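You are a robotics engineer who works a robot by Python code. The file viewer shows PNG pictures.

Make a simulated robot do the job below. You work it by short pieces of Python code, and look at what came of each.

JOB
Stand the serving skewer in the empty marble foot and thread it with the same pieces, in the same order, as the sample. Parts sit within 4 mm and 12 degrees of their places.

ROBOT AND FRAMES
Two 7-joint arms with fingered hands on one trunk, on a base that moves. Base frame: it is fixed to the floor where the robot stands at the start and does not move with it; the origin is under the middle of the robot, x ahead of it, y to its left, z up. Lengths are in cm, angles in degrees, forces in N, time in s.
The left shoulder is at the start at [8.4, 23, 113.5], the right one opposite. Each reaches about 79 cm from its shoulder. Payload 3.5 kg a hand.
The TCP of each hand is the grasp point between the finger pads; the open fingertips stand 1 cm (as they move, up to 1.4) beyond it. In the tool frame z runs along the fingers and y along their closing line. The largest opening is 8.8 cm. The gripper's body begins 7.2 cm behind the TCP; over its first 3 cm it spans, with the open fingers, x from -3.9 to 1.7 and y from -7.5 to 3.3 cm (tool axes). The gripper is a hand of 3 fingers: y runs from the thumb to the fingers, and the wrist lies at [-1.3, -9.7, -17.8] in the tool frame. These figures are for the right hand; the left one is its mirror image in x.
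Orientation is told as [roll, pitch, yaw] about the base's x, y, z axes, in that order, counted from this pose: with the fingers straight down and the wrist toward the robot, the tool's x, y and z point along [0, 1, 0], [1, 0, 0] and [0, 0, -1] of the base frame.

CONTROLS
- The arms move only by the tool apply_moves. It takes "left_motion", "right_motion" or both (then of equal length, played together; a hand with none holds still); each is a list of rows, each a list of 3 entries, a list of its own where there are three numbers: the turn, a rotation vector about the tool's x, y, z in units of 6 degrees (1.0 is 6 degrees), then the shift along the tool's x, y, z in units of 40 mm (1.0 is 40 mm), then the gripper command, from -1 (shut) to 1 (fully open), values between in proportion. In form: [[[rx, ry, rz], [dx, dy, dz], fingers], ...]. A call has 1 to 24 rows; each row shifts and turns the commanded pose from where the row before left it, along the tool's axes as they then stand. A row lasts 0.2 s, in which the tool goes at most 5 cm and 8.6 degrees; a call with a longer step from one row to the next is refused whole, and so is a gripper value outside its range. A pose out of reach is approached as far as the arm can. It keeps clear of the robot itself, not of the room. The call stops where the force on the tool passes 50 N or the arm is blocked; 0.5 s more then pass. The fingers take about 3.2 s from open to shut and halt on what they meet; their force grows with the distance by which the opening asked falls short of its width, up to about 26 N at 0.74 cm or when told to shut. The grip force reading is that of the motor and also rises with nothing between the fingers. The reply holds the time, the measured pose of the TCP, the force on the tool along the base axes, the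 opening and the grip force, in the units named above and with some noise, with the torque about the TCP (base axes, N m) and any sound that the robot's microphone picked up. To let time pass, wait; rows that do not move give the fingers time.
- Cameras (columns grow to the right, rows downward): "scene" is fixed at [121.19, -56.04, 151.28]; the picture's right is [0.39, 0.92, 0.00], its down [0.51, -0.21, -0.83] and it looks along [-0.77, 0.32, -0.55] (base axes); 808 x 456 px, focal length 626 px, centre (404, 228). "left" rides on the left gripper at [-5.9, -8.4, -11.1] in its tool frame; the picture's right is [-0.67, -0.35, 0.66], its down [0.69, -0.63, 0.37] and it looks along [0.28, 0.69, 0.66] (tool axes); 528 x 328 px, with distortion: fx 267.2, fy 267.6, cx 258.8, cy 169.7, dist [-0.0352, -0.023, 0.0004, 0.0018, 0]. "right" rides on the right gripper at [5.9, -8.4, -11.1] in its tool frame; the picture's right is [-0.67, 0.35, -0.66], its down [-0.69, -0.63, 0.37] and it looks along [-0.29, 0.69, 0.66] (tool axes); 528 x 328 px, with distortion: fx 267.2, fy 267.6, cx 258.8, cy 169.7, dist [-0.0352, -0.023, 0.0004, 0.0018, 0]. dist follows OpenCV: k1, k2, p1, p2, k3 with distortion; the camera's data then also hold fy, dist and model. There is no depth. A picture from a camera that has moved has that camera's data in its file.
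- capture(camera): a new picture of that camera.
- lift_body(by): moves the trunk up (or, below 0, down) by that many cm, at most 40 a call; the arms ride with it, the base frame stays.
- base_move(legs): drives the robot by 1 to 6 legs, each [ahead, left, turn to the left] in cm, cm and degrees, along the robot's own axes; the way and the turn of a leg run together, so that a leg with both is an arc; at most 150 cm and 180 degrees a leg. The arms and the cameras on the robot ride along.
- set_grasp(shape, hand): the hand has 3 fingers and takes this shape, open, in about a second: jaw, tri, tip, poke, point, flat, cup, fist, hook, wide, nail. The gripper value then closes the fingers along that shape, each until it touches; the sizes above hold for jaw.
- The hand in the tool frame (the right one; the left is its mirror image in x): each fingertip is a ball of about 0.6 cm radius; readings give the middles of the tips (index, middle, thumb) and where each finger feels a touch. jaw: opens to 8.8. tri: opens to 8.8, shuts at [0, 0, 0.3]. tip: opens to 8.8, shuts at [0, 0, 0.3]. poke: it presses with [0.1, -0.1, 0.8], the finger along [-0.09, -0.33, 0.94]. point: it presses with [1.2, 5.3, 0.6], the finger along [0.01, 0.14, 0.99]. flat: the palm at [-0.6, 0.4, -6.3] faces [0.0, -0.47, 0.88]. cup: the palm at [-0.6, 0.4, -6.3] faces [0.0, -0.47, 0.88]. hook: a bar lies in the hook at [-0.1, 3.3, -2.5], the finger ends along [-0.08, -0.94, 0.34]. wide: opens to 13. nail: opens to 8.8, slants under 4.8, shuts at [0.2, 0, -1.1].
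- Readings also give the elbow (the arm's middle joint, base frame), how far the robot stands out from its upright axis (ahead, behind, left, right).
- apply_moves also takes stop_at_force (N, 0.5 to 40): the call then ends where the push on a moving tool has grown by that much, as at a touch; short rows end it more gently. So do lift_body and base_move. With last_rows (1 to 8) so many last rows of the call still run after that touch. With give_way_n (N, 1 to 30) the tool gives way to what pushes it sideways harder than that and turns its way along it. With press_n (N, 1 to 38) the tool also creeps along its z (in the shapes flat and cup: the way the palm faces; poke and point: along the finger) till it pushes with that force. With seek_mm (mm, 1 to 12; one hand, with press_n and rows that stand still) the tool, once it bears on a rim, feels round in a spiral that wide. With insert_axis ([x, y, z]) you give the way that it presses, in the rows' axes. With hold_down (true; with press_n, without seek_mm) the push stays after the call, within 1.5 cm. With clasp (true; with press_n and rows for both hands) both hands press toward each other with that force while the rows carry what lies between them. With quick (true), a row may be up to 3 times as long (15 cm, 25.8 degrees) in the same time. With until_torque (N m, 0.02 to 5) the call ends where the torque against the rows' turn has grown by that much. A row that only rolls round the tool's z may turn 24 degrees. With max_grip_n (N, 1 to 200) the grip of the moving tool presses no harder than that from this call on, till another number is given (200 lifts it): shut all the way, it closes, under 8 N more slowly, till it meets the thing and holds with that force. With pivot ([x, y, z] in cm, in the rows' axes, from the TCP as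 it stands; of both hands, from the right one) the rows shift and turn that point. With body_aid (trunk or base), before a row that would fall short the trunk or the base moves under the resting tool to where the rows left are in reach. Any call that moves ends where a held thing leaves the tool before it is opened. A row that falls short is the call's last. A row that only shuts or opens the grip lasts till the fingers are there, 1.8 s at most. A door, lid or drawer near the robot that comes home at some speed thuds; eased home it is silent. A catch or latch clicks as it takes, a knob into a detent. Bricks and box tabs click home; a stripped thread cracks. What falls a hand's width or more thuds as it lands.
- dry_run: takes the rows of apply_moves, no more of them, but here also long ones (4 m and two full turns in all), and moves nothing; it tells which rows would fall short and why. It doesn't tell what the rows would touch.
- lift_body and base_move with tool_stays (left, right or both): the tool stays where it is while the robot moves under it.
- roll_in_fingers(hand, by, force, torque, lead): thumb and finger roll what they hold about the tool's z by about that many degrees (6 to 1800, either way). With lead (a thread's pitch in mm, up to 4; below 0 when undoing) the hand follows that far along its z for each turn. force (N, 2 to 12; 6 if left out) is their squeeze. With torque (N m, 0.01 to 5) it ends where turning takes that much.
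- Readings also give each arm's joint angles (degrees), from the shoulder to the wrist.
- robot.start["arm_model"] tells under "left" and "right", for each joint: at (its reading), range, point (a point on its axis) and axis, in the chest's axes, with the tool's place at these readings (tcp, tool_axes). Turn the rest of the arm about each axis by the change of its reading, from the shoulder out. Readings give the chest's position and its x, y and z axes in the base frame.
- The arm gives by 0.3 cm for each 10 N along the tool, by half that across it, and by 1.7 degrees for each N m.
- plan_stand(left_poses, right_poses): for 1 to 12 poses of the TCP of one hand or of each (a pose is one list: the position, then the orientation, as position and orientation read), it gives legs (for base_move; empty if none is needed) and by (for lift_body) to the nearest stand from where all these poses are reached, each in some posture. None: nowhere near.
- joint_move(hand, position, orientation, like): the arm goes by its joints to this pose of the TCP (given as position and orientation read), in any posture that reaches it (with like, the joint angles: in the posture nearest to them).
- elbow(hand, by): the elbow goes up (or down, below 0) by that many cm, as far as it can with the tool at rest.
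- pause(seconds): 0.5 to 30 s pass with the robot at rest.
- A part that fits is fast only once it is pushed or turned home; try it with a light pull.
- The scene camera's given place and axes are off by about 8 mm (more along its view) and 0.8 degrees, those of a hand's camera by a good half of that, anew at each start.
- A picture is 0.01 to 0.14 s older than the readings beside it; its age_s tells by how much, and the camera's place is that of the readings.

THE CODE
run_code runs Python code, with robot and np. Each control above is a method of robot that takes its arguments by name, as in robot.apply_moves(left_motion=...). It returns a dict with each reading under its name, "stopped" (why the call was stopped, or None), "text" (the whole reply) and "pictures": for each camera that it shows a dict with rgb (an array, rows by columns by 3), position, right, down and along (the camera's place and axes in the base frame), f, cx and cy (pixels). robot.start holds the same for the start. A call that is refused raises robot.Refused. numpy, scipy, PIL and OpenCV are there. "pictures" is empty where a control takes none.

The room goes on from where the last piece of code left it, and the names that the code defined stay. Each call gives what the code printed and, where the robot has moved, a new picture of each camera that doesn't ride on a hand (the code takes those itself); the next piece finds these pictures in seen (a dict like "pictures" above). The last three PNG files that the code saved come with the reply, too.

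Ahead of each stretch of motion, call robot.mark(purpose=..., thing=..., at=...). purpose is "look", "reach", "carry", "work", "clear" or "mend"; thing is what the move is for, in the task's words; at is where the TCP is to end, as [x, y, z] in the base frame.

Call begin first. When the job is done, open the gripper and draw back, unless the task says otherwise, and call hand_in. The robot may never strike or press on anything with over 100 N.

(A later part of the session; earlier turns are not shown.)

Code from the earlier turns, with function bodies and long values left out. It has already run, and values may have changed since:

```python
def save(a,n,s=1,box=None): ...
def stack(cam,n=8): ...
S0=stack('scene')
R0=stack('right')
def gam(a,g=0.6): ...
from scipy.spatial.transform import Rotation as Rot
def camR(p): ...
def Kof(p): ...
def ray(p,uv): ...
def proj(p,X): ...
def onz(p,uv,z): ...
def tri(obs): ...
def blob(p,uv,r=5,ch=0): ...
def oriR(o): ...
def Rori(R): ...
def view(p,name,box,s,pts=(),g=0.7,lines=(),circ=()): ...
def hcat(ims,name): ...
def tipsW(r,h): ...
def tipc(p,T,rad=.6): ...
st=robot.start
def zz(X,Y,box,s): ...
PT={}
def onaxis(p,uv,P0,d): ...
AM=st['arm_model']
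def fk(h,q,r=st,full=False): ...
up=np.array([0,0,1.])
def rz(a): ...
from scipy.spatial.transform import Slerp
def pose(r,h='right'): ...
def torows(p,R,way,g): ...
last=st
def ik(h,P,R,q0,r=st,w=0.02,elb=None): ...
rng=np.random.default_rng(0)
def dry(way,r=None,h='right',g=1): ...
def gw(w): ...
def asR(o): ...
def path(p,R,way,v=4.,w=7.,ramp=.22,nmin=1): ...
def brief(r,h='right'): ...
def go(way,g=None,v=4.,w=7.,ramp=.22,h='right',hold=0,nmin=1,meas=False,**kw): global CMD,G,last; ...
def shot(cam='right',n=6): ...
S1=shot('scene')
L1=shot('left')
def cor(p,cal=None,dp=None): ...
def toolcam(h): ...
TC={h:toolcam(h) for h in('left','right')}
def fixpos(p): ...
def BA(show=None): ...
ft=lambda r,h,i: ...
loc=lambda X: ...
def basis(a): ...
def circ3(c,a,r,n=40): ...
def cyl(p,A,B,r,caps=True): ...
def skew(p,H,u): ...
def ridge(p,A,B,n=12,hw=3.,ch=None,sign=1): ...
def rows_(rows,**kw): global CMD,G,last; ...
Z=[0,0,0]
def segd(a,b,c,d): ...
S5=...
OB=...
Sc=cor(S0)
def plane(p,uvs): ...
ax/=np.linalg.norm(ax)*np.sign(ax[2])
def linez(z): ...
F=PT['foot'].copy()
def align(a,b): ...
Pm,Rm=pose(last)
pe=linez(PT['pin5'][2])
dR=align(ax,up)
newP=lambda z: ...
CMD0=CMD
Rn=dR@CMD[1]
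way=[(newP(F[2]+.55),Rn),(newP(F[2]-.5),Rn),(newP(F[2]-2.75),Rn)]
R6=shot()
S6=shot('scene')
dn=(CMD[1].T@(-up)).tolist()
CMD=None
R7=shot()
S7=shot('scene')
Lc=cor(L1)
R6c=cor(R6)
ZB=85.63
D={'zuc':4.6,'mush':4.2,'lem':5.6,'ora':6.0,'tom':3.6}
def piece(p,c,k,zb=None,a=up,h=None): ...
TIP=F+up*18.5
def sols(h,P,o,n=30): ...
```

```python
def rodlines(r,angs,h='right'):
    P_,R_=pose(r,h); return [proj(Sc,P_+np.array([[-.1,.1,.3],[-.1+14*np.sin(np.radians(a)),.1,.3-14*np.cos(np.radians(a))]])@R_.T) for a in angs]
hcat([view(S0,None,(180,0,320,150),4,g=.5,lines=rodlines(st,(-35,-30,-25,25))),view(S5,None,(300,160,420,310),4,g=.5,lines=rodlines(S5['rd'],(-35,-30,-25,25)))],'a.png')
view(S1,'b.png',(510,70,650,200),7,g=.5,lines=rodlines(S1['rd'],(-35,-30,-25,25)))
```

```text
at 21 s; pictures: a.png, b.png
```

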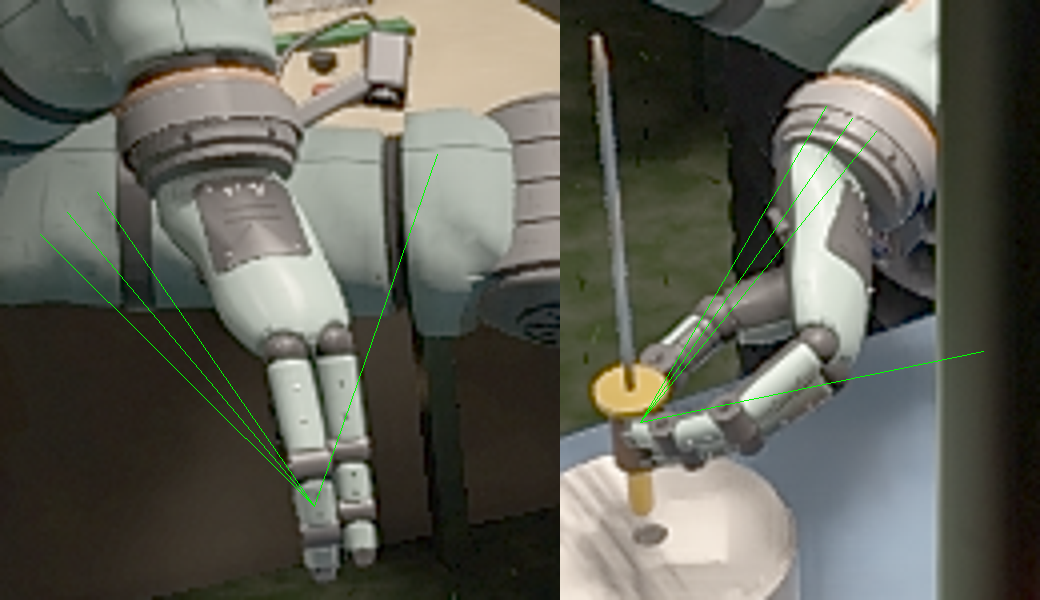

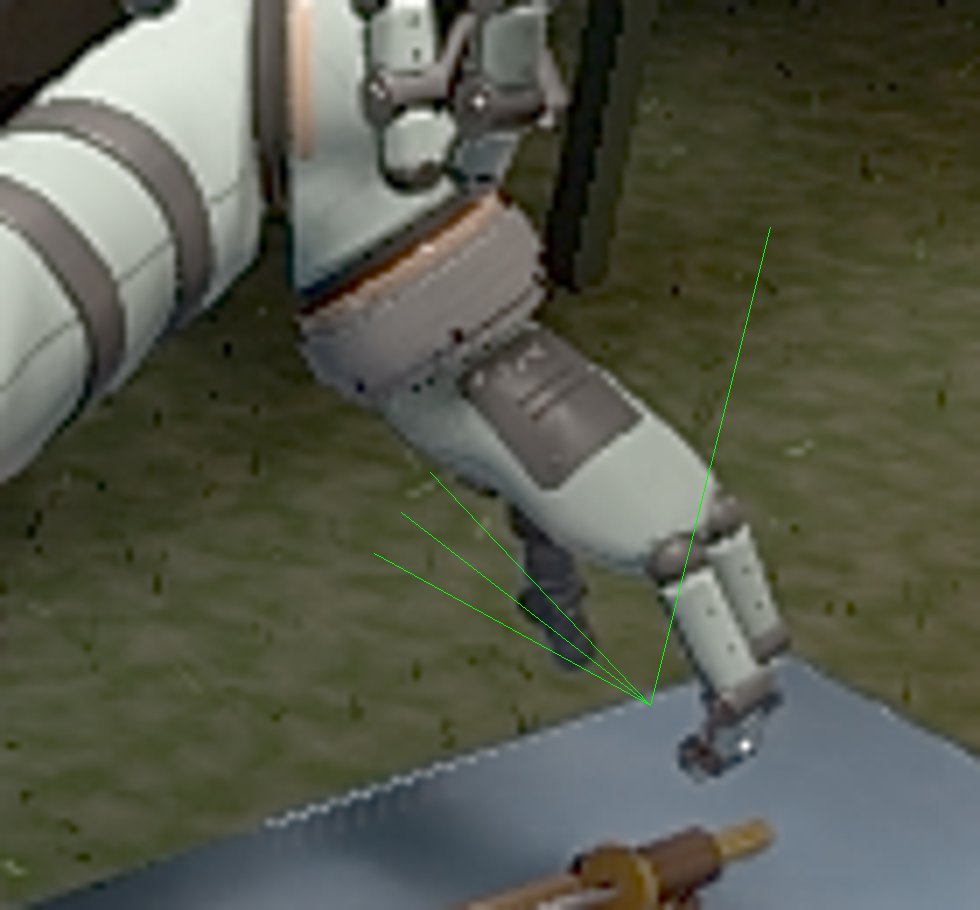

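```python
ZB=85.83; D.update(zuc=4.3,mush=3.9,lem=5.4,ora=5.8,tom=3.5); HT={'zuc':2.0,'mush':2.4,'lem':1.5,'tom':3.15}
def lean(R): 
    l=-R[:,2].copy(); l[2]=0; return l/np.linalg.norm(l)
def gpose(k,R,hz): return np.r_[PT[k][:2],ZB+hz]+lean(R)*.22-R[:,1]*.05
def sim(pts,q=None,step=1):
    q=np.array(last['right_joint angles']) if q is None else q; TL=tipsW(last,'left')
    for i,(P_,R_) in enumerate(pts):
        q,e=ik('right',P_,R_,q,last); J=fk('right',q,last,True)[2]; cam=P_+R_@[5.9,-8.4,-11.1]; th=P_+R_@[0,-3.8,.3]; fi=P_+R_@[-.9,3.8,.3]
        if i%step==0 or i==len(pts)-1: print(P_.round(1),q.round(0),J[3].round(0),'fore %.1f upper %.0f cam %.0f th %.1f fi %.1f left %.0f'%(segd(F,TIP,J[3],J[5]),segd(F,TIP,J[1],J[3]),segd(F,TIP,cam,cam),segd(F,TIP,th,th),segd(F,TIP,fi,fi),min(segd(J[3],J[5],TL[0],TL[2]),segd(P_,J[5],TL[0],TL[2]),segd(cam,cam,TL[0],TL[2]))),cam.round(0))
    return q
Rz_=oriR([-28,0,-25]); gz=gpose('zuc',Rz_,1.27); prez=gz+up*4.5+lean(Rz_)*1.0
P0,R0_=pose(last)
way=[(P0+[.2,4.5,1.5],[-67,-2.5,1]),([54.5,-29,95],[-48,-1,-11]),(prez,Rz_)]
pts=path(P0,R0_,way,v=3,w=6); q=sim(pts)
Rs_=oriR([-28,0,-15])
w2=[(gz,Rz_),(gz+up*8,Rz_),([57,-34.5,108],Rs_),([47.4,-38,111],Rs_),([47.4,-38,93.5],Rs_)]
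q=sim(path(prez,Rz_,w2,v=3),q,2)
print(dry(way+w2))
```

```text
[ 47.3 -37.1  90.7] [  93.   67. -112.  126.   80. -148.  124.] [ 31. -44. 115.] fore 14.4 upper 19 cam 16 th 3.9 fi 3.7 left 29 [ 39. -25.  89.]
[ 47.3 -35.7  91.1] [  94.   64. -111.  126.   86. -151.  127.] [ 32. -43. 115.] fore 14.2 upper 18 cam 17 th 4.4 fi 4.2 left 28 [ 39. -23.  89.]
[ 47.4 -33.4  91.9] [  98.   61. -112.  126.   94. -153.  132.] [ 33. -41. 116.] fore 14.1 upper 17 cam 19 th 5.8 fi 5.7 left 25 [ 39. -21.  90.]
[ 48.6 -31.3  93.1] [ 100.   59. -108.  124.   98. -150.  130.] [ 34. -40. 117.] fore 14.2 upper 17 cam 21 th 7.1 fi 7.8 left 22 [ 40. -19.  93.]
[ 50.3 -30.1  94. ] [ 100.   59. -102.  119.   98. -145.  125.] [ 34. -39. 117.] fore 13.9 upper 17 cam 22 th 8.1 fi 9.7 left 19 [ 43. -17.  95.]
[ 52.3 -29.4  94.7] [  99.   59.  -97.  114.   98. -140.  120.] [ 34. -39. 117.] fore 13.5 upper 16 cam 22 th 9.1 fi 11.3 left 17 [ 45. -16.  96.]
[ 54.2 -29.   95. ] [  98.   58.  -93.  108.   96. -135.  115.] [ 34. -39. 117.] fore 12.9 upper 16 cam 23 th 10.1 fi 12.9 left 16 [ 48. -15.  98.]
[ 56.2 -29.1  94.9] [  97.   57.  -89.  102.   95. -130.  110.] [ 34. -39. 116.] fore 12.1 upper 16 cam 23 th 11.0 fi 14.4 left 16 [ 51. -15.  99.]
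[ 58.4 -29.5  94.4] [  95.   57.  -87.   95.   92. -124.  106.] [ 35. -39. 115.] fore 11.2 upper 15 cam 23 th 12.0 fi 15.9 left 16 [ 54. -16.  99.]
[ 60.6 -30.2  93.5] [  94.   55.  -85.   88.   89. -118.  102.] [ 35. -39. 115.] fore 10.1 upper 14 cam 23 th 13.2 fi 17.4 left 18 [ 56. -17.  99.]
[ 62.5 -31.1  92.5] [  92.   54.  -83.   82.   86. -112.   99.] [ 35. -38. 114.] fore 9.0 upper 14 cam 23 th 14.3 fi 18.9 left 19 [ 59. -18.  99.]
[ 63.6 -31.8  91.8] [  91.   53.  -82.   78.   85. -109.   97.] [ 35. -38. 113.] fore 8.3 upper 13 cam 23 th 14.9 fi 19.7 left 21 [ 60. -19.  99.]
[ 64.  -32.   91.6] [  91.   53.  -82.   76.   84. -107.   96.] [ 35. -38. 113.] fore 8.1 upper 13 cam 23 th 15.2 fi 20.0 left 21 [ 61. -19.  99.]
[ 64.  -32.   91.3] [  90.   53.  -82.   76.   84. -107.   96.] [ 35. -38. 113.] fore 8.0 upper 13 cam 23 th 15.1 fi 20.0 left 21 [ 61. -19.  98.]
[ 63.8 -32.5  89.1] [  88.   53.  -83.   76.   82. -105.   97.] [ 35. -38. 112.] fore 7.4 upper 13 cam 23 th 14.8 fi 19.7 left 23 [ 61. -19.  96.]
[ 63.6 -32.9  89.6] [  88.   54.  -83.   77.   82. -105.   97.] [ 35. -39. 112.] fore 7.2 upper 13 cam 22 th 14.4 fi 19.4 left 23 [ 60. -20.  97.]
[ 63.6 -32.9  95.5] [  94.   57.  -81.   79.   88. -111.   95.] [ 35. -39. 115.] fore 9.2 upper 15 cam 22 th 14.3 fi 19.4 left 20 [ 60. -20. 103.]
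[ 62.  -33.2 101.2] [  98.   62.  -79.   85.   94. -115.   93.] [ 33. -41. 118.] fore 12.3 upper 18 cam 21 th 12.6 fi 18.0 left 19 [ 58. -20. 108.]
[ 58.9 -34.  106.2] [ 102.   71.  -76.   95.   99. -118.   90.] [ 30. -43. 120.] fore 16.0 upper 22 cam 19 th 9.3 fi 15.1 left 19 [ 54. -22. 113.]
[ 54.1 -35.5 109.3] [ 105.   80.  -76.  106.  106. -122.   92.] [ 26. -46. 122.] fore 19.3 upper 27 cam 17 th 4.9 fi 10.4 left 20 [ 49. -23. 116.]
[ 48.7 -37.5 110.7] [ 108.   90.  -75.  117.  112. -124.   94.] [ 22. -49. 123.] fore 22.1 upper 32 cam 17 th 4.1 fi 5.9 left 22 [ 43. -25. 118.]
[ 47.4 -38.  106.5] [ 102.   93.  -77.  123.  105. -119.   96.] [ 20. -50. 122.] fore 19.4 upper 32 cam 15 th 3.8 fi 3.9 left 23 [ 42. -26. 113.]
[ 47.4 -38.  100.5] [  95.   92.  -80.  126.   95. -112.   99.] [ 21. -50. 120.] fore 15.3 upper 31 cam 13 th 3.8 fi 3.9 left 25 [ 42. -26. 108.]
[ 47.4 -38.   96. ] [  90.   90.  -82.  127.   87. -108.  102.] [ 22. -50. 119.] fore 13.0 upper 30 cam 13 th 3.8 fi 3.9 left 26 [ 42. -26. 103.]
[ 47.4 -38.   93.8] [  87.   88.  -83.  126.   83. -107.  103.] [ 22. -50. 118.] fore 12.3 upper 29 cam 13 th 3.8 fi 3.9 left 27 [ 42. -26. 101.]
[ 47.4 -38.   93.5] [  87.   88.  -83.  126.   83. -106.  104.] [ 22. -50. 118.] fore 12.2 upper 29 cam 13 th 3.8 fi 3.9 left 27 [ 42. -26. 101.]
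every row is in reach
right fingertips at the last pose, as now bent (base frame): [[48.7, -38.2, 92.7], [48.5, -39.5, 93.5], [46.3, -38.1, 93.1]]
at 21 s; pictures: scene
```

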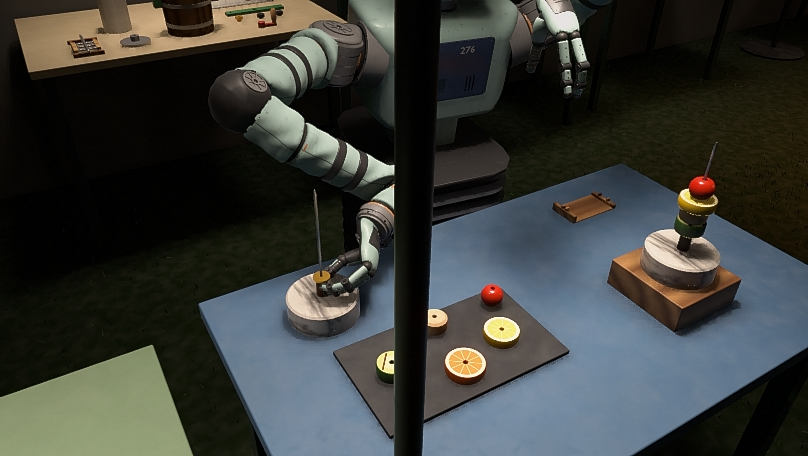

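```python
def fore(J):
    d=(J[5]-J[4])/np.linalg.norm(J[5]-J[4]); return J[4]+d*((J[3]-J[4])@d),J[5]
J=fk('right',last['right_joint angles'],last,True)[2]; A,B=fore(J); print(A,B,J[3])
i1=view(S7,None,(180,20,420,260),2.6,g=.5,lines=cyl(Sc,A,B,4,False),pts=[proj(Sc,j) for j in J]+[proj(Sc,A)])
J=fk('right',S1['rd']['right_joint angles'],S1['rd'],True)[2]; A,B=fore(J)
i2=view(S1,None,(390,20,630,260),2.6,g=.5,lines=cyl(Sc,A,B,4,False),pts=[proj(Sc,j) for j in J]+[proj(Sc,A)])
hcat([i1,i2],'a.png')
def sols(h,P,o,n=50):
    lo,hi=np.array(AM[h]['range']).T; out=[]
    for i in range(n):
        q0=np.array([90,53,-82,76,84,-107,96])+rng.uniform(-1,1)*np.array([60,0,-110,0,40,40,20])
        q,e=ik(h,np.array(P),oriR(o),q0,last)
        if e<.3 and q[5]<0: out.append((q,fk(h,q,last,True)[2]))
    out.sort(key=lambda x:x[1][3][2]); print(P,o); zl=-99
    for q,J in out:
        if J[3][2]-zl>2.5: zl=J[3][2]; print('   ',q.round(0),'elbow',J[3].round(0),'wrist',J[5].round(0),'clear %.1f'%segd(*fore(J),F,TIP))
for o in([-28,0,-25],[-28,0,-50],[-28,0,-70],[28,0,0],[28,0,30],[28,0,50]): sols('right',[63.5,-33.1,87.2],o,20)
```

```text
[ 33.52 -44.84 114.22] [ 36.42 -21.74  97.64] [ 30.87 -43.97 114.97]
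[63.5, -33.1, 87.2] [-28, 0, -25]
    [  57.   27.  -16.   75.   36. -124.   70.] elbow [ 32. -32.  95.] wrist [ 58. -22. 103.] clear 10.0
    [  60.   36.  -30.   75.   51. -124.   80.] elbow [ 33. -35.  98.] wrist [ 58. -22. 103.] clear 7.8
    [  67.   45.  -48.   75.   64. -119.   89.] elbow [ 34. -38. 102.] wrist [ 58. -22. 103.] clear 6.0
    [  77.   51.  -67.   76.   73. -110.   94.] elbow [ 34. -39. 107.] wrist [ 58. -22. 103.] clear 5.2
    [  85.   53.  -81.   76.   79. -103.   96.] elbow [ 35. -38. 110.] wrist [ 58. -22. 103.] clear 5.0
    [ 100.   52. -107.   76.   87.  -88.   98.] elbow [ 36. -36. 116.] wrist [ 58. -22. 103.] clear 7.5
    [ 109.   48. -124.   76.   93.  -77.   98.] elbow [ 37. -34. 119.] wrist [ 58. -22. 103.] clear 10.2
    [ 117.   41. -141.   75.  100.  -65.   97.] elbow [ 37. -30. 122.] wrist [ 58. -22. 103.] clear 12.9
[63.5, -33.1, 87.2] [-28, 0, -50]
    [  67.   18.   -7.   54.   27. -134.   90.] elbow [ 35. -27.  98.] wrist [ 63. -21. 103.] clear 12.9
    [  70.   29.  -32.   54.   57. -138.  105.] elbow [ 36. -31. 101.] wrist [ 63. -21. 103.] clear 9.4
    [  77.   37.  -54.   54.   76. -132.  112.] elbow [ 37. -33. 105.] wrist [ 63. -21. 103.] clear 7.4
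    [  84.   40.  -71.   54.   87. -125.  114.] elbow [ 37. -33. 108.] wrist [ 63. -21. 103.] clear 6.8
    [ 106.   37. -127.   54.  117.  -93.  108.] elbow [ 38. -29. 116.] wrist [ 63. -21. 103.] clear 12.3
[63.5, -33.1, 87.2] [-28, 0, -70]
    [  84.   16.   -2.   17.   20. -127.  106.] elbow [ 38. -23. 106.] wrist [ 67. -22. 104.] clear 14.9
    [  96.   23. -117.   17.  128. -114.  111.] elbow [ 39. -24. 109.] wrist [ 67. -22. 104.] clear 13.7
[63.5, -33.1, 87.2] [28, 0, 0]
    [  48.   24.   26.   74.   71. -104.   31.] elbow [ 29. -34.  92.] wrist [ 54. -43. 102.] clear 2.1
    [ 44.  43.  -1.  74.  87. -82.  35.] elbow [ 26. -42.  95.] wrist [ 54. -43. 102.] clear 4.7
    [ 47.  57. -21.  74.  97. -66.  35.] elbow [ 25. -46. 100.] wrist [ 54. -43. 102.] clear 5.7
    [ 54.  66. -41.  75. 107. -52.  31.] elbow [ 26. -48. 104.] wrist [ 54. -43. 102.] clear 6.0
    [ 62.  71. -58.  75. 115. -43.  27.] elbow [ 26. -48. 108.] wrist [ 54. -43. 102.] clear 6.1
    [ 76.  74. -82.  76. 129. -32.  17.] elbow [ 27. -47. 112.] wrist [ 54. -43. 102.] clear 6.1
[63.5, -33.1, 87.2] [28, 0, 30]
    [  63.   30.   29.   42.   84. -117.    3.] elbow [ 34. -35.  99.] wrist [ 60. -46. 102.] clear 2.4
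    [ 71.  58. -58.  42. 150. -78. -13.] elbow [ 32. -42. 107.] wrist [ 60. -46. 102.] clear 7.7
[63.5, -33.1, 87.2] [28, 0, 50]
at 21 s; pictures: a.png
```

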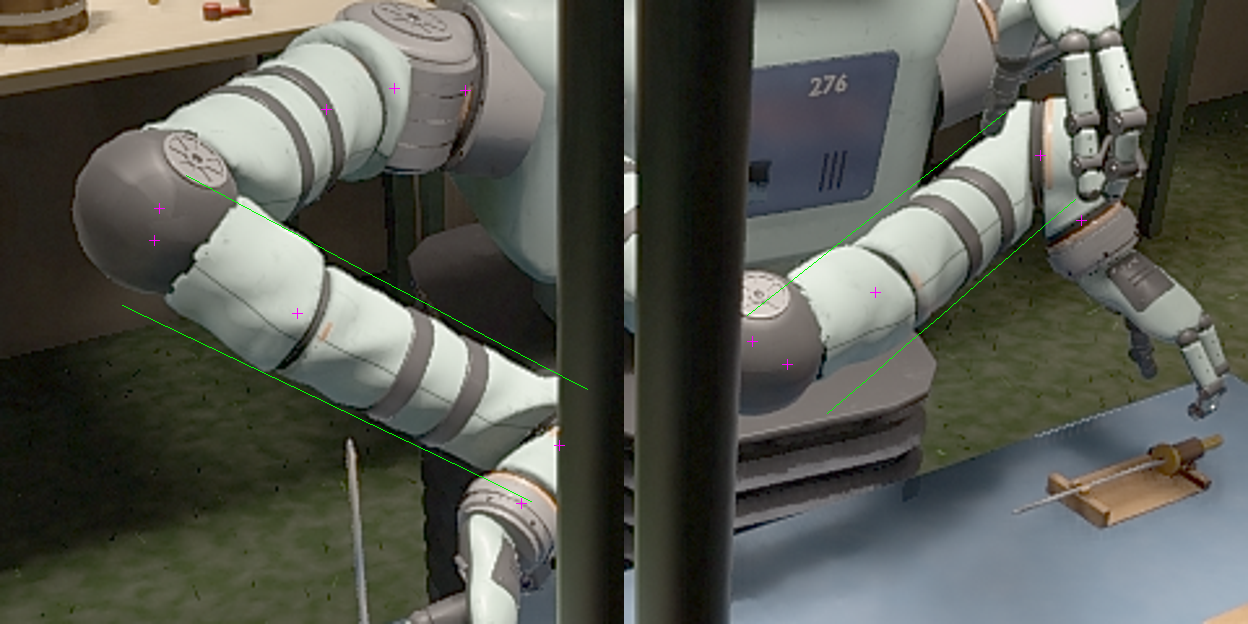

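```python
def sim(pts,q=None,step=1):
    q=np.array(last['right_joint angles']) if q is None else q; TL=tipsW(last,'left')
    for i,(P_,R_) in enumerate(pts):
        q,e=ik('right',P_,R_,q,last); J=fk('right',q,last,True)[2]; cam=P_+R_@[5.9,-8.4,-11.1]; th=P_+R_@[0,-3.8,.3]; fi=P_+R_@[-.9,3.8,.3]
        if i%step==0 or i==len(pts)-1: print(P_.round(1),q.round(0),J[3].round(0),'fore %.1f upper %.0f cam %.0f th %.1f fi %.1f left %.0f'%(segd(F,TIP,*fore(J)),segd(F,TIP,J[1],J[3]),segd(F,TIP,cam,cam),segd(F,TIP,th,th),segd(F,TIP,fi,fi),min(segd(*fore(J),TL[0],TL[2]),segd(P_,J[5],TL[0],TL[2]),segd(cam,cam,TL[0],TL[2]))),cam.round(0))
    return q
def clear(): 
    J=fk('right',last['right_joint angles'],last,True)[2]; print('forearm axis to skewer %.1f'%segd(F,TIP,*fore(J)))
for yw in(-35,-45):
    Rz_=oriR([-28,0,yw]); gz=gpose('zuc',Rz_,1.27); prez=gz+up*4.5+lean(Rz_)*1.0
    way=[(P0+[.2,4.5,1.5],[-67,-2.5,2]),([54.5,-29,95.5],[-44,-1,-16]),(prez,Rz_)]
    pts=path(P0,R0_,way,v=3,w=6); q=sim(pts+[(gz,Rz_)],step=2)
    w2=[(gz,Rz_),(gz+up*8,Rz_),([57,-34.5,108],Rs_),([47.4,-38,111],Rs_),([47.4,-38,93.5],Rs_)]
    print(dry(pts+w2))
```

```text
[ 47.3 -37.1  90.7] [  93.   67. -112.  126.   80. -147.  124.] [ 31. -44. 115.] fore 12.7 upper 19 cam 16 th 3.9 fi 3.7 left 29 [ 39. -25.  89.]
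[ 47.4 -33.4  91.8] [  98.   61. -111.  127.   92. -152.  131.] [ 33. -41. 116.] fore 12.1 upper 17 cam 19 th 5.7 fi 5.7 left 26 [ 39. -21.  90.]
[ 49.6 -30.4  94.1] [ 100.   60. -103.  122.   98. -145.  126.] [ 34. -40. 117.] fore 12.4 upper 17 cam 21 th 7.9 fi 9.0 left 20 [ 42. -17.  95.]
[ 52.6 -29.2  95.2] [ 100.   59.  -95.  112.  100. -138.  120.] [ 34. -39. 118.] fore 12.1 upper 17 cam 23 th 9.6 fi 11.4 left 16 [ 47. -16.  98.]
[ 56.2 -29.1  95.3] [  98.   57.  -89.   99.  100. -131.  115.] [ 35. -39. 117.] fore 11.0 upper 16 cam 23 th 11.3 fi 13.9 left 15 [ 52. -15. 100.]
[ 60.8 -30.5  93.6] [  95.   53.  -85.   83.   95. -122.  109.] [ 36. -37. 115.] fore 8.7 upper 14 cam 24 th 13.7 fi 17.0 left 17 [ 59. -17. 100.]
[ 63.8 -31.9  91.8] [  92.   49.  -84.   70.   91. -114.  105.] [ 36. -36. 113.] fore 7.3 upper 13 cam 25 th 15.6 fi 19.3 left 20 [ 63. -19.  99.]
[ 63.6 -32.9  87.1] [  88.   48.  -85.   68.   86. -109.  104.] [ 36. -36. 111.] fore 5.7 upper 12 cam 24 th 15.1 fi 19.0 left 24 [ 63. -20.  94.]
every row is in reach
right fingertips at the last pose, as now bent (base frame): [[48.7, -38.2, 92.7], [48.5, -39.5, 93.5], [46.3, -38.1, 93.2]]
[ 47.3 -37.2  90.6] [  93.   67. -112.  126.   80. -147.  124.] [ 31. -44. 115.] fore 12.7 upper 19 cam 16 th 3.9 fi 3.7 left 29 [ 39. -25.  89.]
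[ 47.4 -34.   91.6] [  97.   62. -111.  127.   91. -152.  130.] [ 33. -41. 116.] fore 12.1 upper 17 cam 19 th 5.3 fi 5.3 left 26 [ 39. -22.  90.]
[ 49.3 -30.7  93.8] [ 100.   61. -103.  123.   97. -146.  126.] [ 34. -40. 117.] fore 12.4 upper 17 cam 21 th 7.6 fi 8.7 left 20 [ 41. -18.  94.]
[ 52.2 -29.4  95.1] [ 100.   60.  -96.  114.   99. -139.  121.] [ 34. -40. 118.] fore 12.2 upper 17 cam 22 th 9.3 fi 11.1 left 17 [ 46. -16.  97.]
[ 55.4 -29.   95.5] [  99.   58.  -91.  102.  101. -133.  116.] [ 35. -39. 117.] fore 11.4 upper 16 cam 23 th 11.0 fi 13.4 left 15 [ 51. -15. 100.]
[ 58.8 -29.6  94.7] [  97.   54.  -88.   88.  101. -128.  115.] [ 35. -37. 116.] fore 10.0 upper 15 cam 24 th 13.0 fi 15.6 left 16 [ 57. -16. 100.]
[ 62.2 -30.9  93.1] [  95.   49.  -86.   72.   99. -123.  113.] [ 37. -35. 114.] fore 8.7 upper 13 cam 26 th 15.0 fi 17.7 left 18 [ 62. -17. 100.]
[ 64.1 -32.1  91.8] [  94.   44.  -85.   60.   97. -119.  111.] [ 37. -33. 113.] fore 8.1 upper 12 cam 26 th 16.4 fi 19.0 left 21 [ 65. -19.  99.]
[ 63.6 -32.9  87.1] [  90.   43.  -86.   59.   92. -114.  111.] [ 37. -34. 111.] fore 6.6 upper 12 cam 26 th 15.7 fi 18.5 left 24 [ 65. -20.  94.]
every row is in reach
right fingertips at the last pose, as now bent (base frame): [[48.7, -38.2, 92.7], [48.5, -39.5, 93.5], [46.3, -38.1, 93.1]]
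at 21 s; pictures: scene
```

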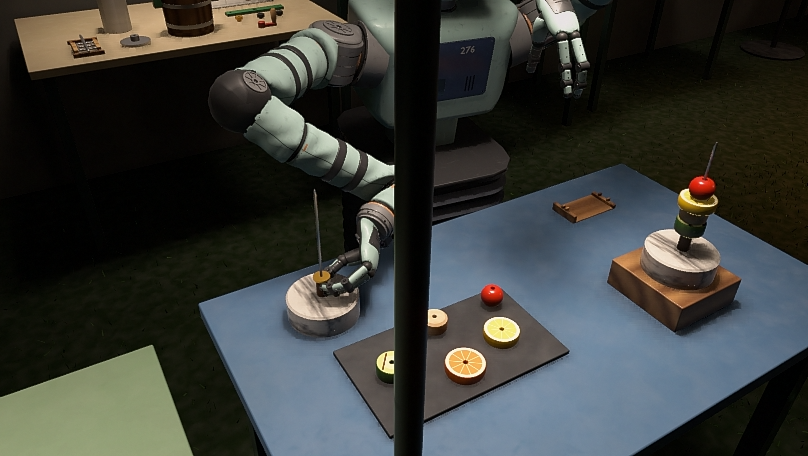

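```python
P0,R0_=pose(last); back=P0+[.4,5.0,1.9]; Rb=oriR([-65,-2.5,1])
robot.mark(purpose='clear',thing='serving skewer',at=back.tolist())
rows_(torows(P0,R0_,[(P0+up*.15,R0_)],-1)+[[Z,Z,gw(4.2)]])
CMD=None
go([(back,Rb)],g=gw(6.6),v=1.6)
R8=shot(); S8=shot('scene'); fixpos(R8); R8c=cor(R8)
view(R8,'a.png',(0,0,528,328),2.4,g=.6,lines=skew(R8c,F,-up))
hcat([view(S8,None,(295,180,345,305),8,g=.6,lines=skew(Sc,F,-up)),view(S8,None,(295,180,345,305),8,g=.6)],'c.png')
```

```text
stopped None t 22.8
   right_position: [47.17, -37.6, 90.49]
   right_orientation: [-69.4, -2.9, 2.0]
   right_ft_force: [0.3, 0.5, -0.4]
   right_ft_torque: [-0.01, 0.0, 0.0]
   right_grip_width: 4.08
   right_finger_force: 0.0
   right_shape: jaw
   right_fingertips: [[0.41, 2.7, 0.3], [-1.01, 2.75, 0.32], [0.01, -2.71, 0.15]]
   right_joint angles: [92.8, 67.7, -111.7, 127.0, 79.0, -147.0, 123.1]
   right_elbow: [30.65, -44.06, 114.89]
   right joints allow a turn about the tool's z of: [0.0, -170.0]
   robot x, y, heading: [0.18, 0.23, -0.1]
   chest position: [2.83, -0.09, 111.63]
5 rows
stopped None t 24.2
   right_position: [47.59, -32.48, 92.4]
   right_orientation: [-65.1, -2.4, 1.0]
   right_ft_force: [0.2, 0.6, 0.6]
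   right_ft_torque: [-0.02, -0.02, 0.01]
   right_grip_width: 6.5
   right_finger_force: 0.1
   right_shape: jaw
   right_fingertips: [[0.53, 3.9, 0.35], [-0.9, 3.86, 0.29], [0.03, -4.04, 0.22]]
   right_joint angles: [103.3, 60.4, -114.2, 127.3, 93.9, -147.6, 130.6]
   right_elbow: [33.49, -40.04, 118.07]
   right joints allow a turn about the tool's z of: [20.0, -150.0]
   robot x, y, heading: [0.18, 0.23, -0.1]
   chest position: [2.84, -0.17, 111.44]
at 24 s; pictures: scene, a.png, c.png
```

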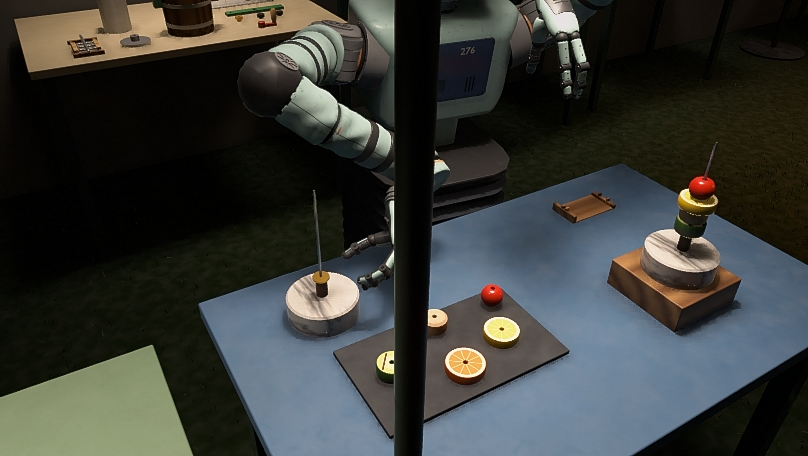

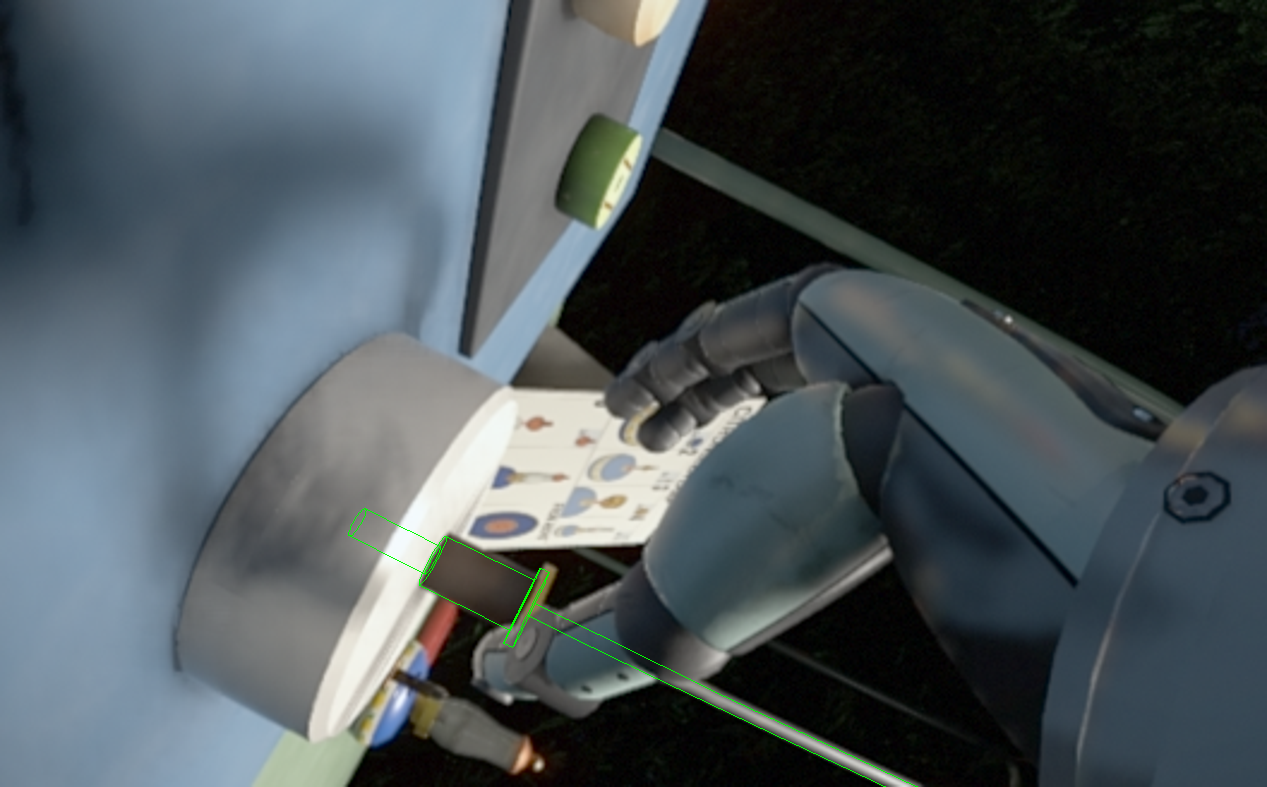

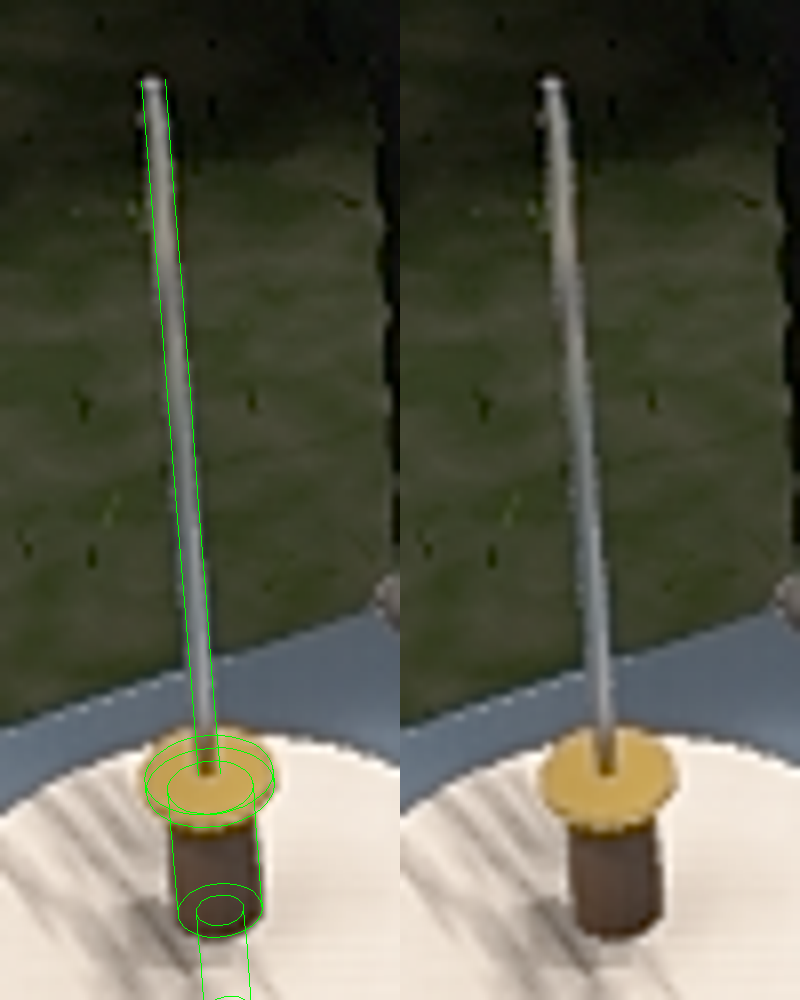

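```python
Rz_=oriR([-28,0,-50]); gz=gpose('zuc',Rz_,1.27); prez=gz+up*4.2+lean(Rz_)*1.0
way=[([54,-29,95.5],[-46,-1,-18]),(prez,Rz_)]
pts=path(*CMD,way,v=3,w=7); d=dry(pts+[(gz,Rz_)]); print(d)
if d.startswith('every'):
    robot.mark(purpose='reach',thing='zucchini slice',at=gz.tolist())
    go(way,v=3,w=7); clear()
    R9=shot(); S9=shot('scene'); L9=shot('left'); fixpos(R9); fixpos(L9); R9c=cor(R9)
    view(R9,'a.png',(0,0,528,328),2.4,g=.6,lines=piece(R9c,PT['zuc'],'zuc')+skew(R9c,F,-up),pts=[proj(R9c,PT[k]) for k in('zuc','ora','mush','bFR','bNR')],circ=tipc(R9c,tipsW(last,'right')))
    view(L9,'b.png',(330,0,528,250),4,g=.6,circ=tipc(cor(L9),tipsW(last,'right')))
```

```text
every row is in reach
right fingertips at the last pose, as now bent (base frame): [[66.4, -35.9, 86.4], [65.5, -36.6, 87.2], [61.1, -30.0, 86.9]]
12 rows
stopped None t 27.7
   right_position: [64.39, -32.41, 91.23]
   right_orientation: [-28.4, 0.3, -49.7]
   right_ft_force: [-0.4, 1.0, -0.8]
   right_ft_torque: [-0.02, 0.0, 0.0]
   right_grip_width: 6.5
   right_finger_force: 0.1
   right_shape: jaw
   right_fingertips: [[0.53, 3.9, 0.35], [-0.9, 3.86, 0.29], [0.03, -4.04, 0.22]]
   right_joint angles: [97.0, 41.9, -91.9, 54.0, 102.8, -118.1, 112.9]
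   right_elbow: [37.74, -32.19, 113.56]
   right joints allow a turn about the tool's z of: [20.0, -100.0]
   robot x, y, heading: [0.18, 0.23, -0.1]
   chest position: [2.98, -0.03, 111.33]
forearm axis to skewer 9.2
at 28 s; pictures: scene, a.png, b.png
```

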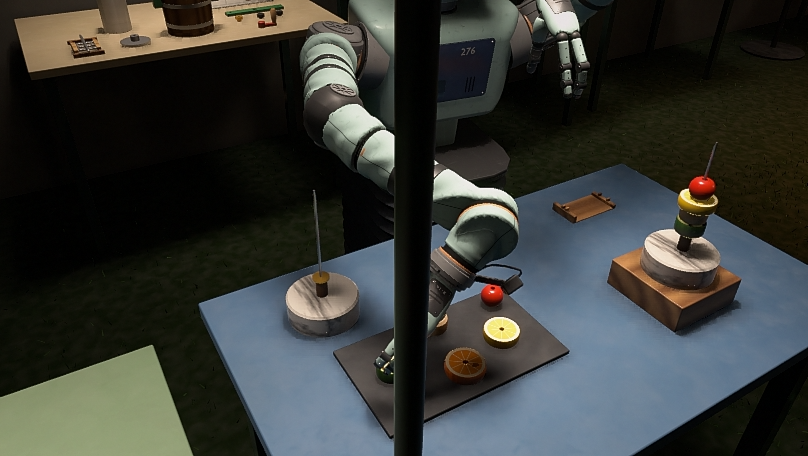

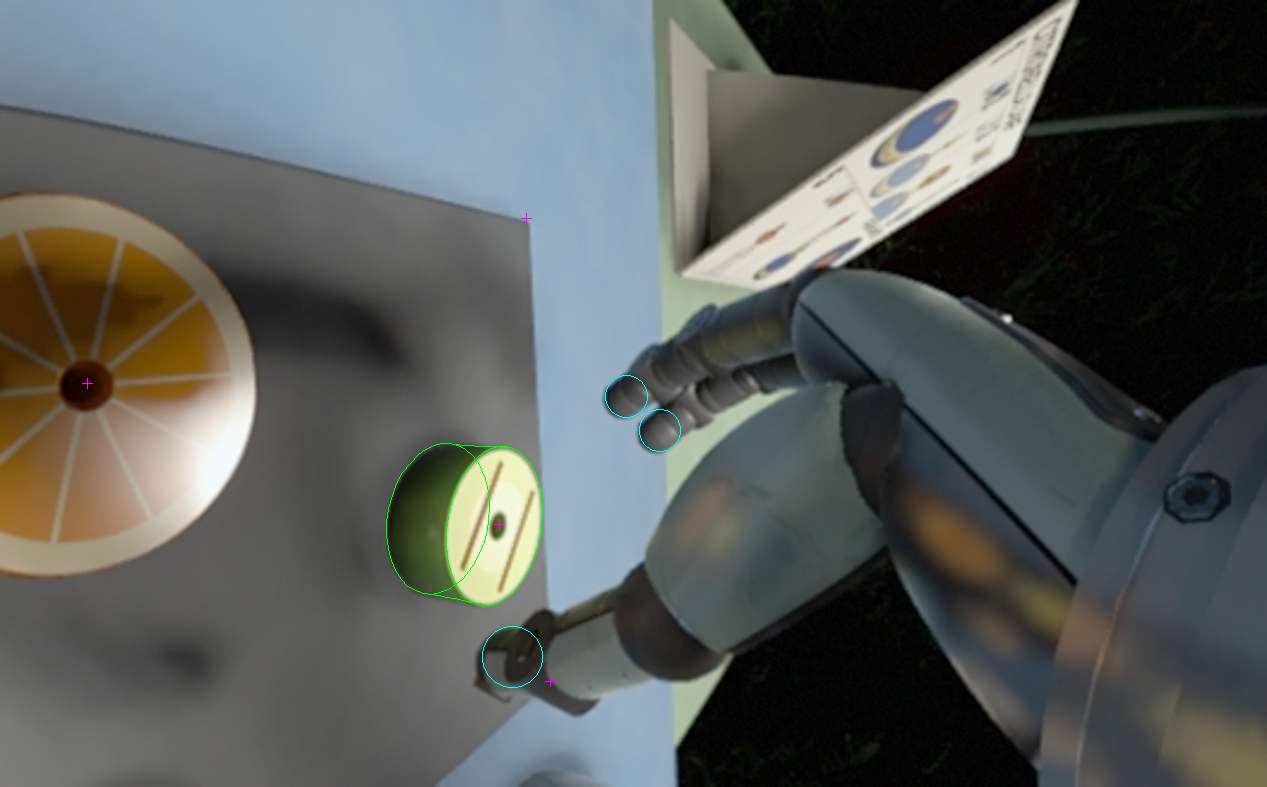

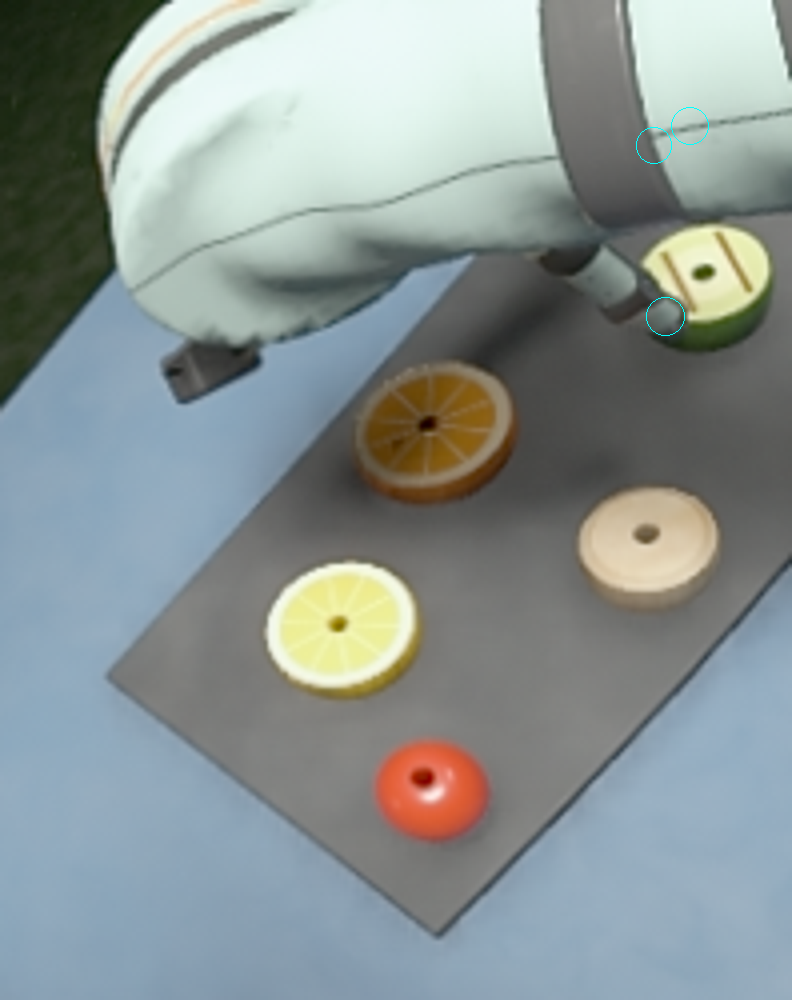

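```python
OB+=[(R9,'zuc',blob(R9,(207,218.5),8),.4),(R9,'ora',zz(87,385,(0,0),2.4),.8),(R9,'bFR',zz(528,219,(0,0),2.4),.8),(R8,'zuc',zz(620,183,(0,0),2.4),.8)]
BA(['foot','zuc','mush','lem','tom','bFR']); Sc=cor(S0); F=PT['foot'].copy(); TIP=F+up*18.45
ZB=np.mean([PT['zuc'][2]-2.0,PT['lem'][2]-1.5,PT['mush'][2]-2.4]); print(ZB)
gz=gpose('zuc',Rz_,1.3); print(gz)
robot.mark(purpose='reach',thing='zucchini slice',at=gz.tolist())
go([(gz,Rz_)],v=1.2); clear()
if not last['stopped']:
    rows_([[Z,Z,-1]]*2,max_grip_n=8)
R10=shot(); S10=shot('scene'); fixpos(R10); R10c=cor(R10)
view(R10,'a.png',(170,140,350,300),6,g=.6,lines=piece(R10c,PT['zuc'],'zuc'),pts=[proj(R10c,PT['zuc'])],circ=tipc(R10c,tipsW(last,'right')))
```

```text
cost 18.9 90
scene [ 0.01 -0.36  0.94 -0.39  0.26 -0.64] [0.24 0.37 0.2  0.23 0.14 0.12]
left [ 0.36  0.03  0.62 -0.19  0.08 -0.21] [0.11 0.09 0.17 0.19 0.21 0.13]
right [ 0.2   0.28 -0.57 -0.54  0.37 -0.48] [0.07 0.06 0.09 0.14 0.16 0.14]
foot [ 47.37 -38.11  89.  ] [0.08 0.07 0.07]
zuc [ 63.5  -33.08  87.81] [0.08 0.07 0.07]
mush [ 57.65 -23.92  88.21] [0.08 0.07 0.08]
lem [ 63.   -15.41  87.33] [0.09 0.07 0.09]
tom [ 55.85 -13.1   88.93] [0.09 0.07 0.09]
bFR [ 73.37 -37.17  85.64] [0.1  0.1  0.09]
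[array([ 0.  ,  0.02, -0.01,  0.  , -0.  , -0.01]), array([ 0.02, -0.01, -0.02,  0.01,  0.  , -0.02]), array([-0.03,  0.03,  0.01, -0.01, -0.01, -0.01])]
85.81656794866429
[ 63.64 -32.9   87.12]
5 rows
stopped None t 29.2
   right_position: [63.62, -32.97, 86.95]
   right_orientation: [-28.5, 0.2, -49.7]
   right_ft_force: [-0.2, 0.4, 1.7]
   right_ft_torque: [-0.05, -0.03, 0.01]
   right_grip_width: 6.5
   right_finger_force: 0.2
   right_shape: jaw
   right_fingertips: [[0.47, 4.0, 0.34], [-0.9, 3.86, 0.29], [0.03, -4.04, 0.22]]
   right_touch: [[0.73, 4.31, 0.88], -, -]
   right_joint angles: [93.0, 41.8, -92.5, 55.3, 99.1, -114.0, 113.8]
   right_elbow: [37.54, -32.65, 111.46]
   right joints allow a turn about the tool's z of: [20.0, -100.0]
   robot x, y, heading: [0.18, 0.23, -0.1]
   chest position: [2.95, -0.02, 111.34]
forearm axis to skewer 7.6
stopped None t 31.4
   right_position: [63.63, -32.96, 86.99]
   right_orientation: [-28.4, 0.2, -49.7]
   right_ft_force: [0.8, -0.3, 1.4]
   right_mean force: [0.53, -0.4, 1.82]
   right_ft_torque: [-0.03, -0.01, 0.0]
   right_grip_width: 3.75
   right_finger_force: 8.0
   right_shape: jaw
   right_fingertips: [[0.51, 2.43, 0.27], [-1.0, 2.41, 0.3], [0.01, -2.66, 0.32]]
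   right_touch: [[0.48, 2.28, 0.52], [-0.8, 1.96, 0.31], [0.01, -2.0, 0.15]]
   right_joint angles: [93.1, 41.8, -92.5, 55.2, 99.1, -114.0, 113.8]
   right_elbow: [37.54, -32.65, 111.46]
   right joints allow a turn about the tool's z of: [20.0, -100.0]
   robot x, y, heading: [0.18, 0.23, -0.1]
   chest position: [2.94, -0.02, 111.34]
at 31 s; pictures: scene, a.png
```

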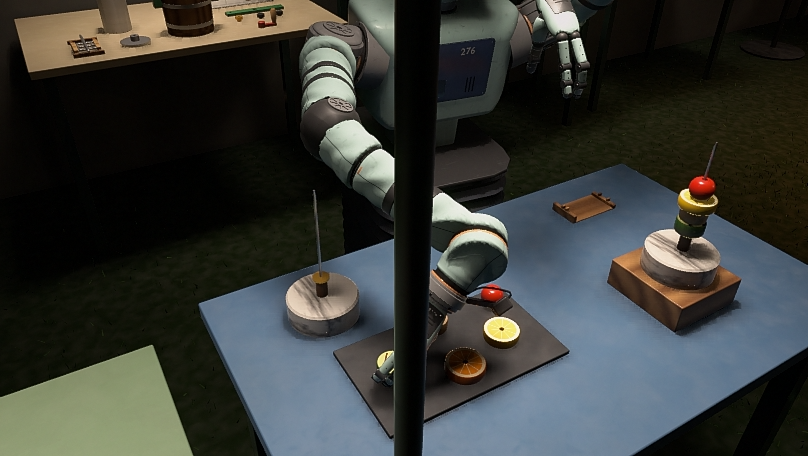

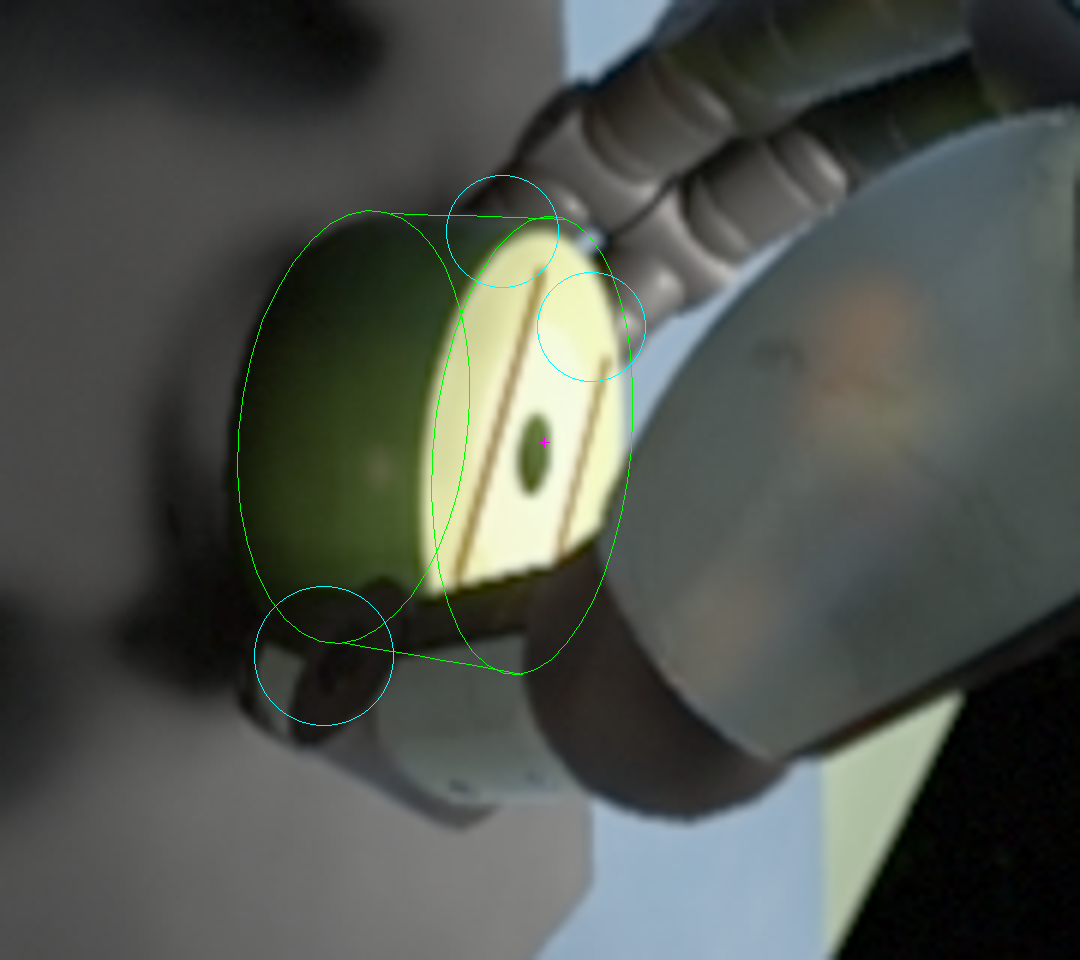

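```python
def inhand(k,p,uv):
    P_,R_=pose(p['rd']); pc=cor(TC['right']); n=R_.T@up
    z0=PT[k][2]-(P_[2]+CMD[0][2])/2; v=ray(pc,uv); X=pc['position']+v*(z0-pc['position']@n)/(v@n); return X,n
Xt,nt=inhand('zuc',R10,zz(534,454,(170,140),6)); print(Xt,nt)
def carry(k,Rs,gap=2.0,via=None):
    Rs=align(Rs@nt,up)@Rs
    hov=TIP+up*(gap+HT[k])-Rs@Xt; p0=CMD[0]; d=hov-p0; d[2]=0; L=np.linalg.norm(d); d/=L
    sl=Slerp([0,1],Rot.from_matrix([CMD[1],Rs]))
    way=[(p0+up*4+d*.3,CMD[1]),(np.r_[(p0+d*L*.22)[:2],101],sl(.3).as_matrix()),(hov-d*7+up*0.0,sl(.8).as_matrix()),(hov,Rs)]
    return way
way=carry('zuc',oriR([-28,0,-20])); pts=path(*CMD,way,v=3.2); sim(pts); d=dry(pts+[(way[-1][0]-up*17.3,way[-1][1])],g=-1); print(d)
```

```text
[-0.52 -0.05 -0.57] [-0.48 -0.   -0.88]
[ 63.6 -32.9  87.6] [  93.   42.  -92.   55.   99. -114.  114.] [ 38. -32. 112.] fore 7.6 upper 12 cam 26 th 16.0 fi 18.1 left 24 [ 66. -20.  95.]
[ 63.5 -32.9  89.1] [  95.   43.  -92.   57.  101. -116.  114.] [ 38. -33. 112.] fore 7.9 upper 12 cam 26 th 15.8 fi 18.0 left 23 [ 66. -20.  96.]
[ 63.3 -33.   91.6] [  97.   45.  -92.   59.  103. -119.  115.] [ 37. -33. 114.] fore 8.6 upper 13 cam 26 th 15.5 fi 17.7 left 22 [ 66. -20.  99.]
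[ 62.6 -33.2  94.6] [ 100.   49.  -92.   65.  106. -122.  116.] [ 37. -35. 116.] fore 9.7 upper 14 cam 25 th 14.8 fi 17.1 left 20 [ 65. -20. 102.]
[ 61.6 -33.5  97.4] [ 103.   54.  -92.   71.  108. -124.  116.] [ 36. -36. 118.] fore 11.2 upper 16 cam 24 th 13.5 fi 16.3 left 19 [ 63. -20. 104.]
[ 60.4 -33.9 100.2] [ 105.   58.  -91.   78.  109. -126.  115.] [ 34. -38. 120.] fore 12.8 upper 18 cam 22 th 12.1 fi 15.3 left 18 [ 61. -21. 107.]
[ 59.2 -34.3 103.1] [ 108.   62.  -90.   83.  111. -127.  113.] [ 33. -39. 121.] fore 14.6 upper 20 cam 21 th 10.7 fi 14.3 left 19 [ 59. -21. 110.]
[ 58.1 -34.6 105.9] [ 110.   66.  -89.   87.  112. -129.  111.] [ 32. -41. 122.] fore 16.5 upper 22 cam 20 th 9.4 fi 13.3 left 18 [ 57. -21. 113.]
[ 56.8 -35.  108.6] [ 112.   70.  -87.   92.  113. -130.  108.] [ 30. -42. 124.] fore 18.5 upper 24 cam 20 th 7.9 fi 12.2 left 18 [ 55. -22. 116.]
[ 54.6 -35.7 110.6] [ 114.   75.  -85.   98.  114. -130.  104.] [ 28. -44. 124.] fore 20.3 upper 26 cam 19 th 6.2 fi 10.8 left 19 [ 52. -23. 118.]
[ 51.7 -36.6 110.7] [ 114.   82.  -84.  107.  115. -129.  103.] [ 25. -46. 124.] fore 21.1 upper 29 cam 18 th 4.2 fi 8.3 left 20 [ 48. -24. 118.]
[ 49.4 -37.4 110.7] [ 114.   87.  -83.  113.  115. -128.  102.] [ 23. -47. 124.] fore 21.8 upper 31 cam 17 th 3.9 fi 6.4 left 21 [ 45. -25. 118.]
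[ 47.9 -37.8 110.7] [ 114.   90.  -83.  117.  116. -128.  101.] [ 22. -48. 124.] fore 22.2 upper 32 cam 17 th 4.5 fi 5.4 left 22 [ 44. -25. 118.]
[ 47.5 -38.  110.7] [ 114.   91.  -82.  118.  116. -128.  101.] [ 21. -48. 124.] fore 22.4 upper 32 cam 17 th 4.8 fi 5.2 left 22 [ 43. -25. 118.]
every row is in reach
right fingertips at the last pose, as now bent (base frame): [[49.9, -38.5, 92.8], [49.4, -39.7, 93.5], [45.0, -37.1, 93.0]]
at 31 s; pictures: scene
```

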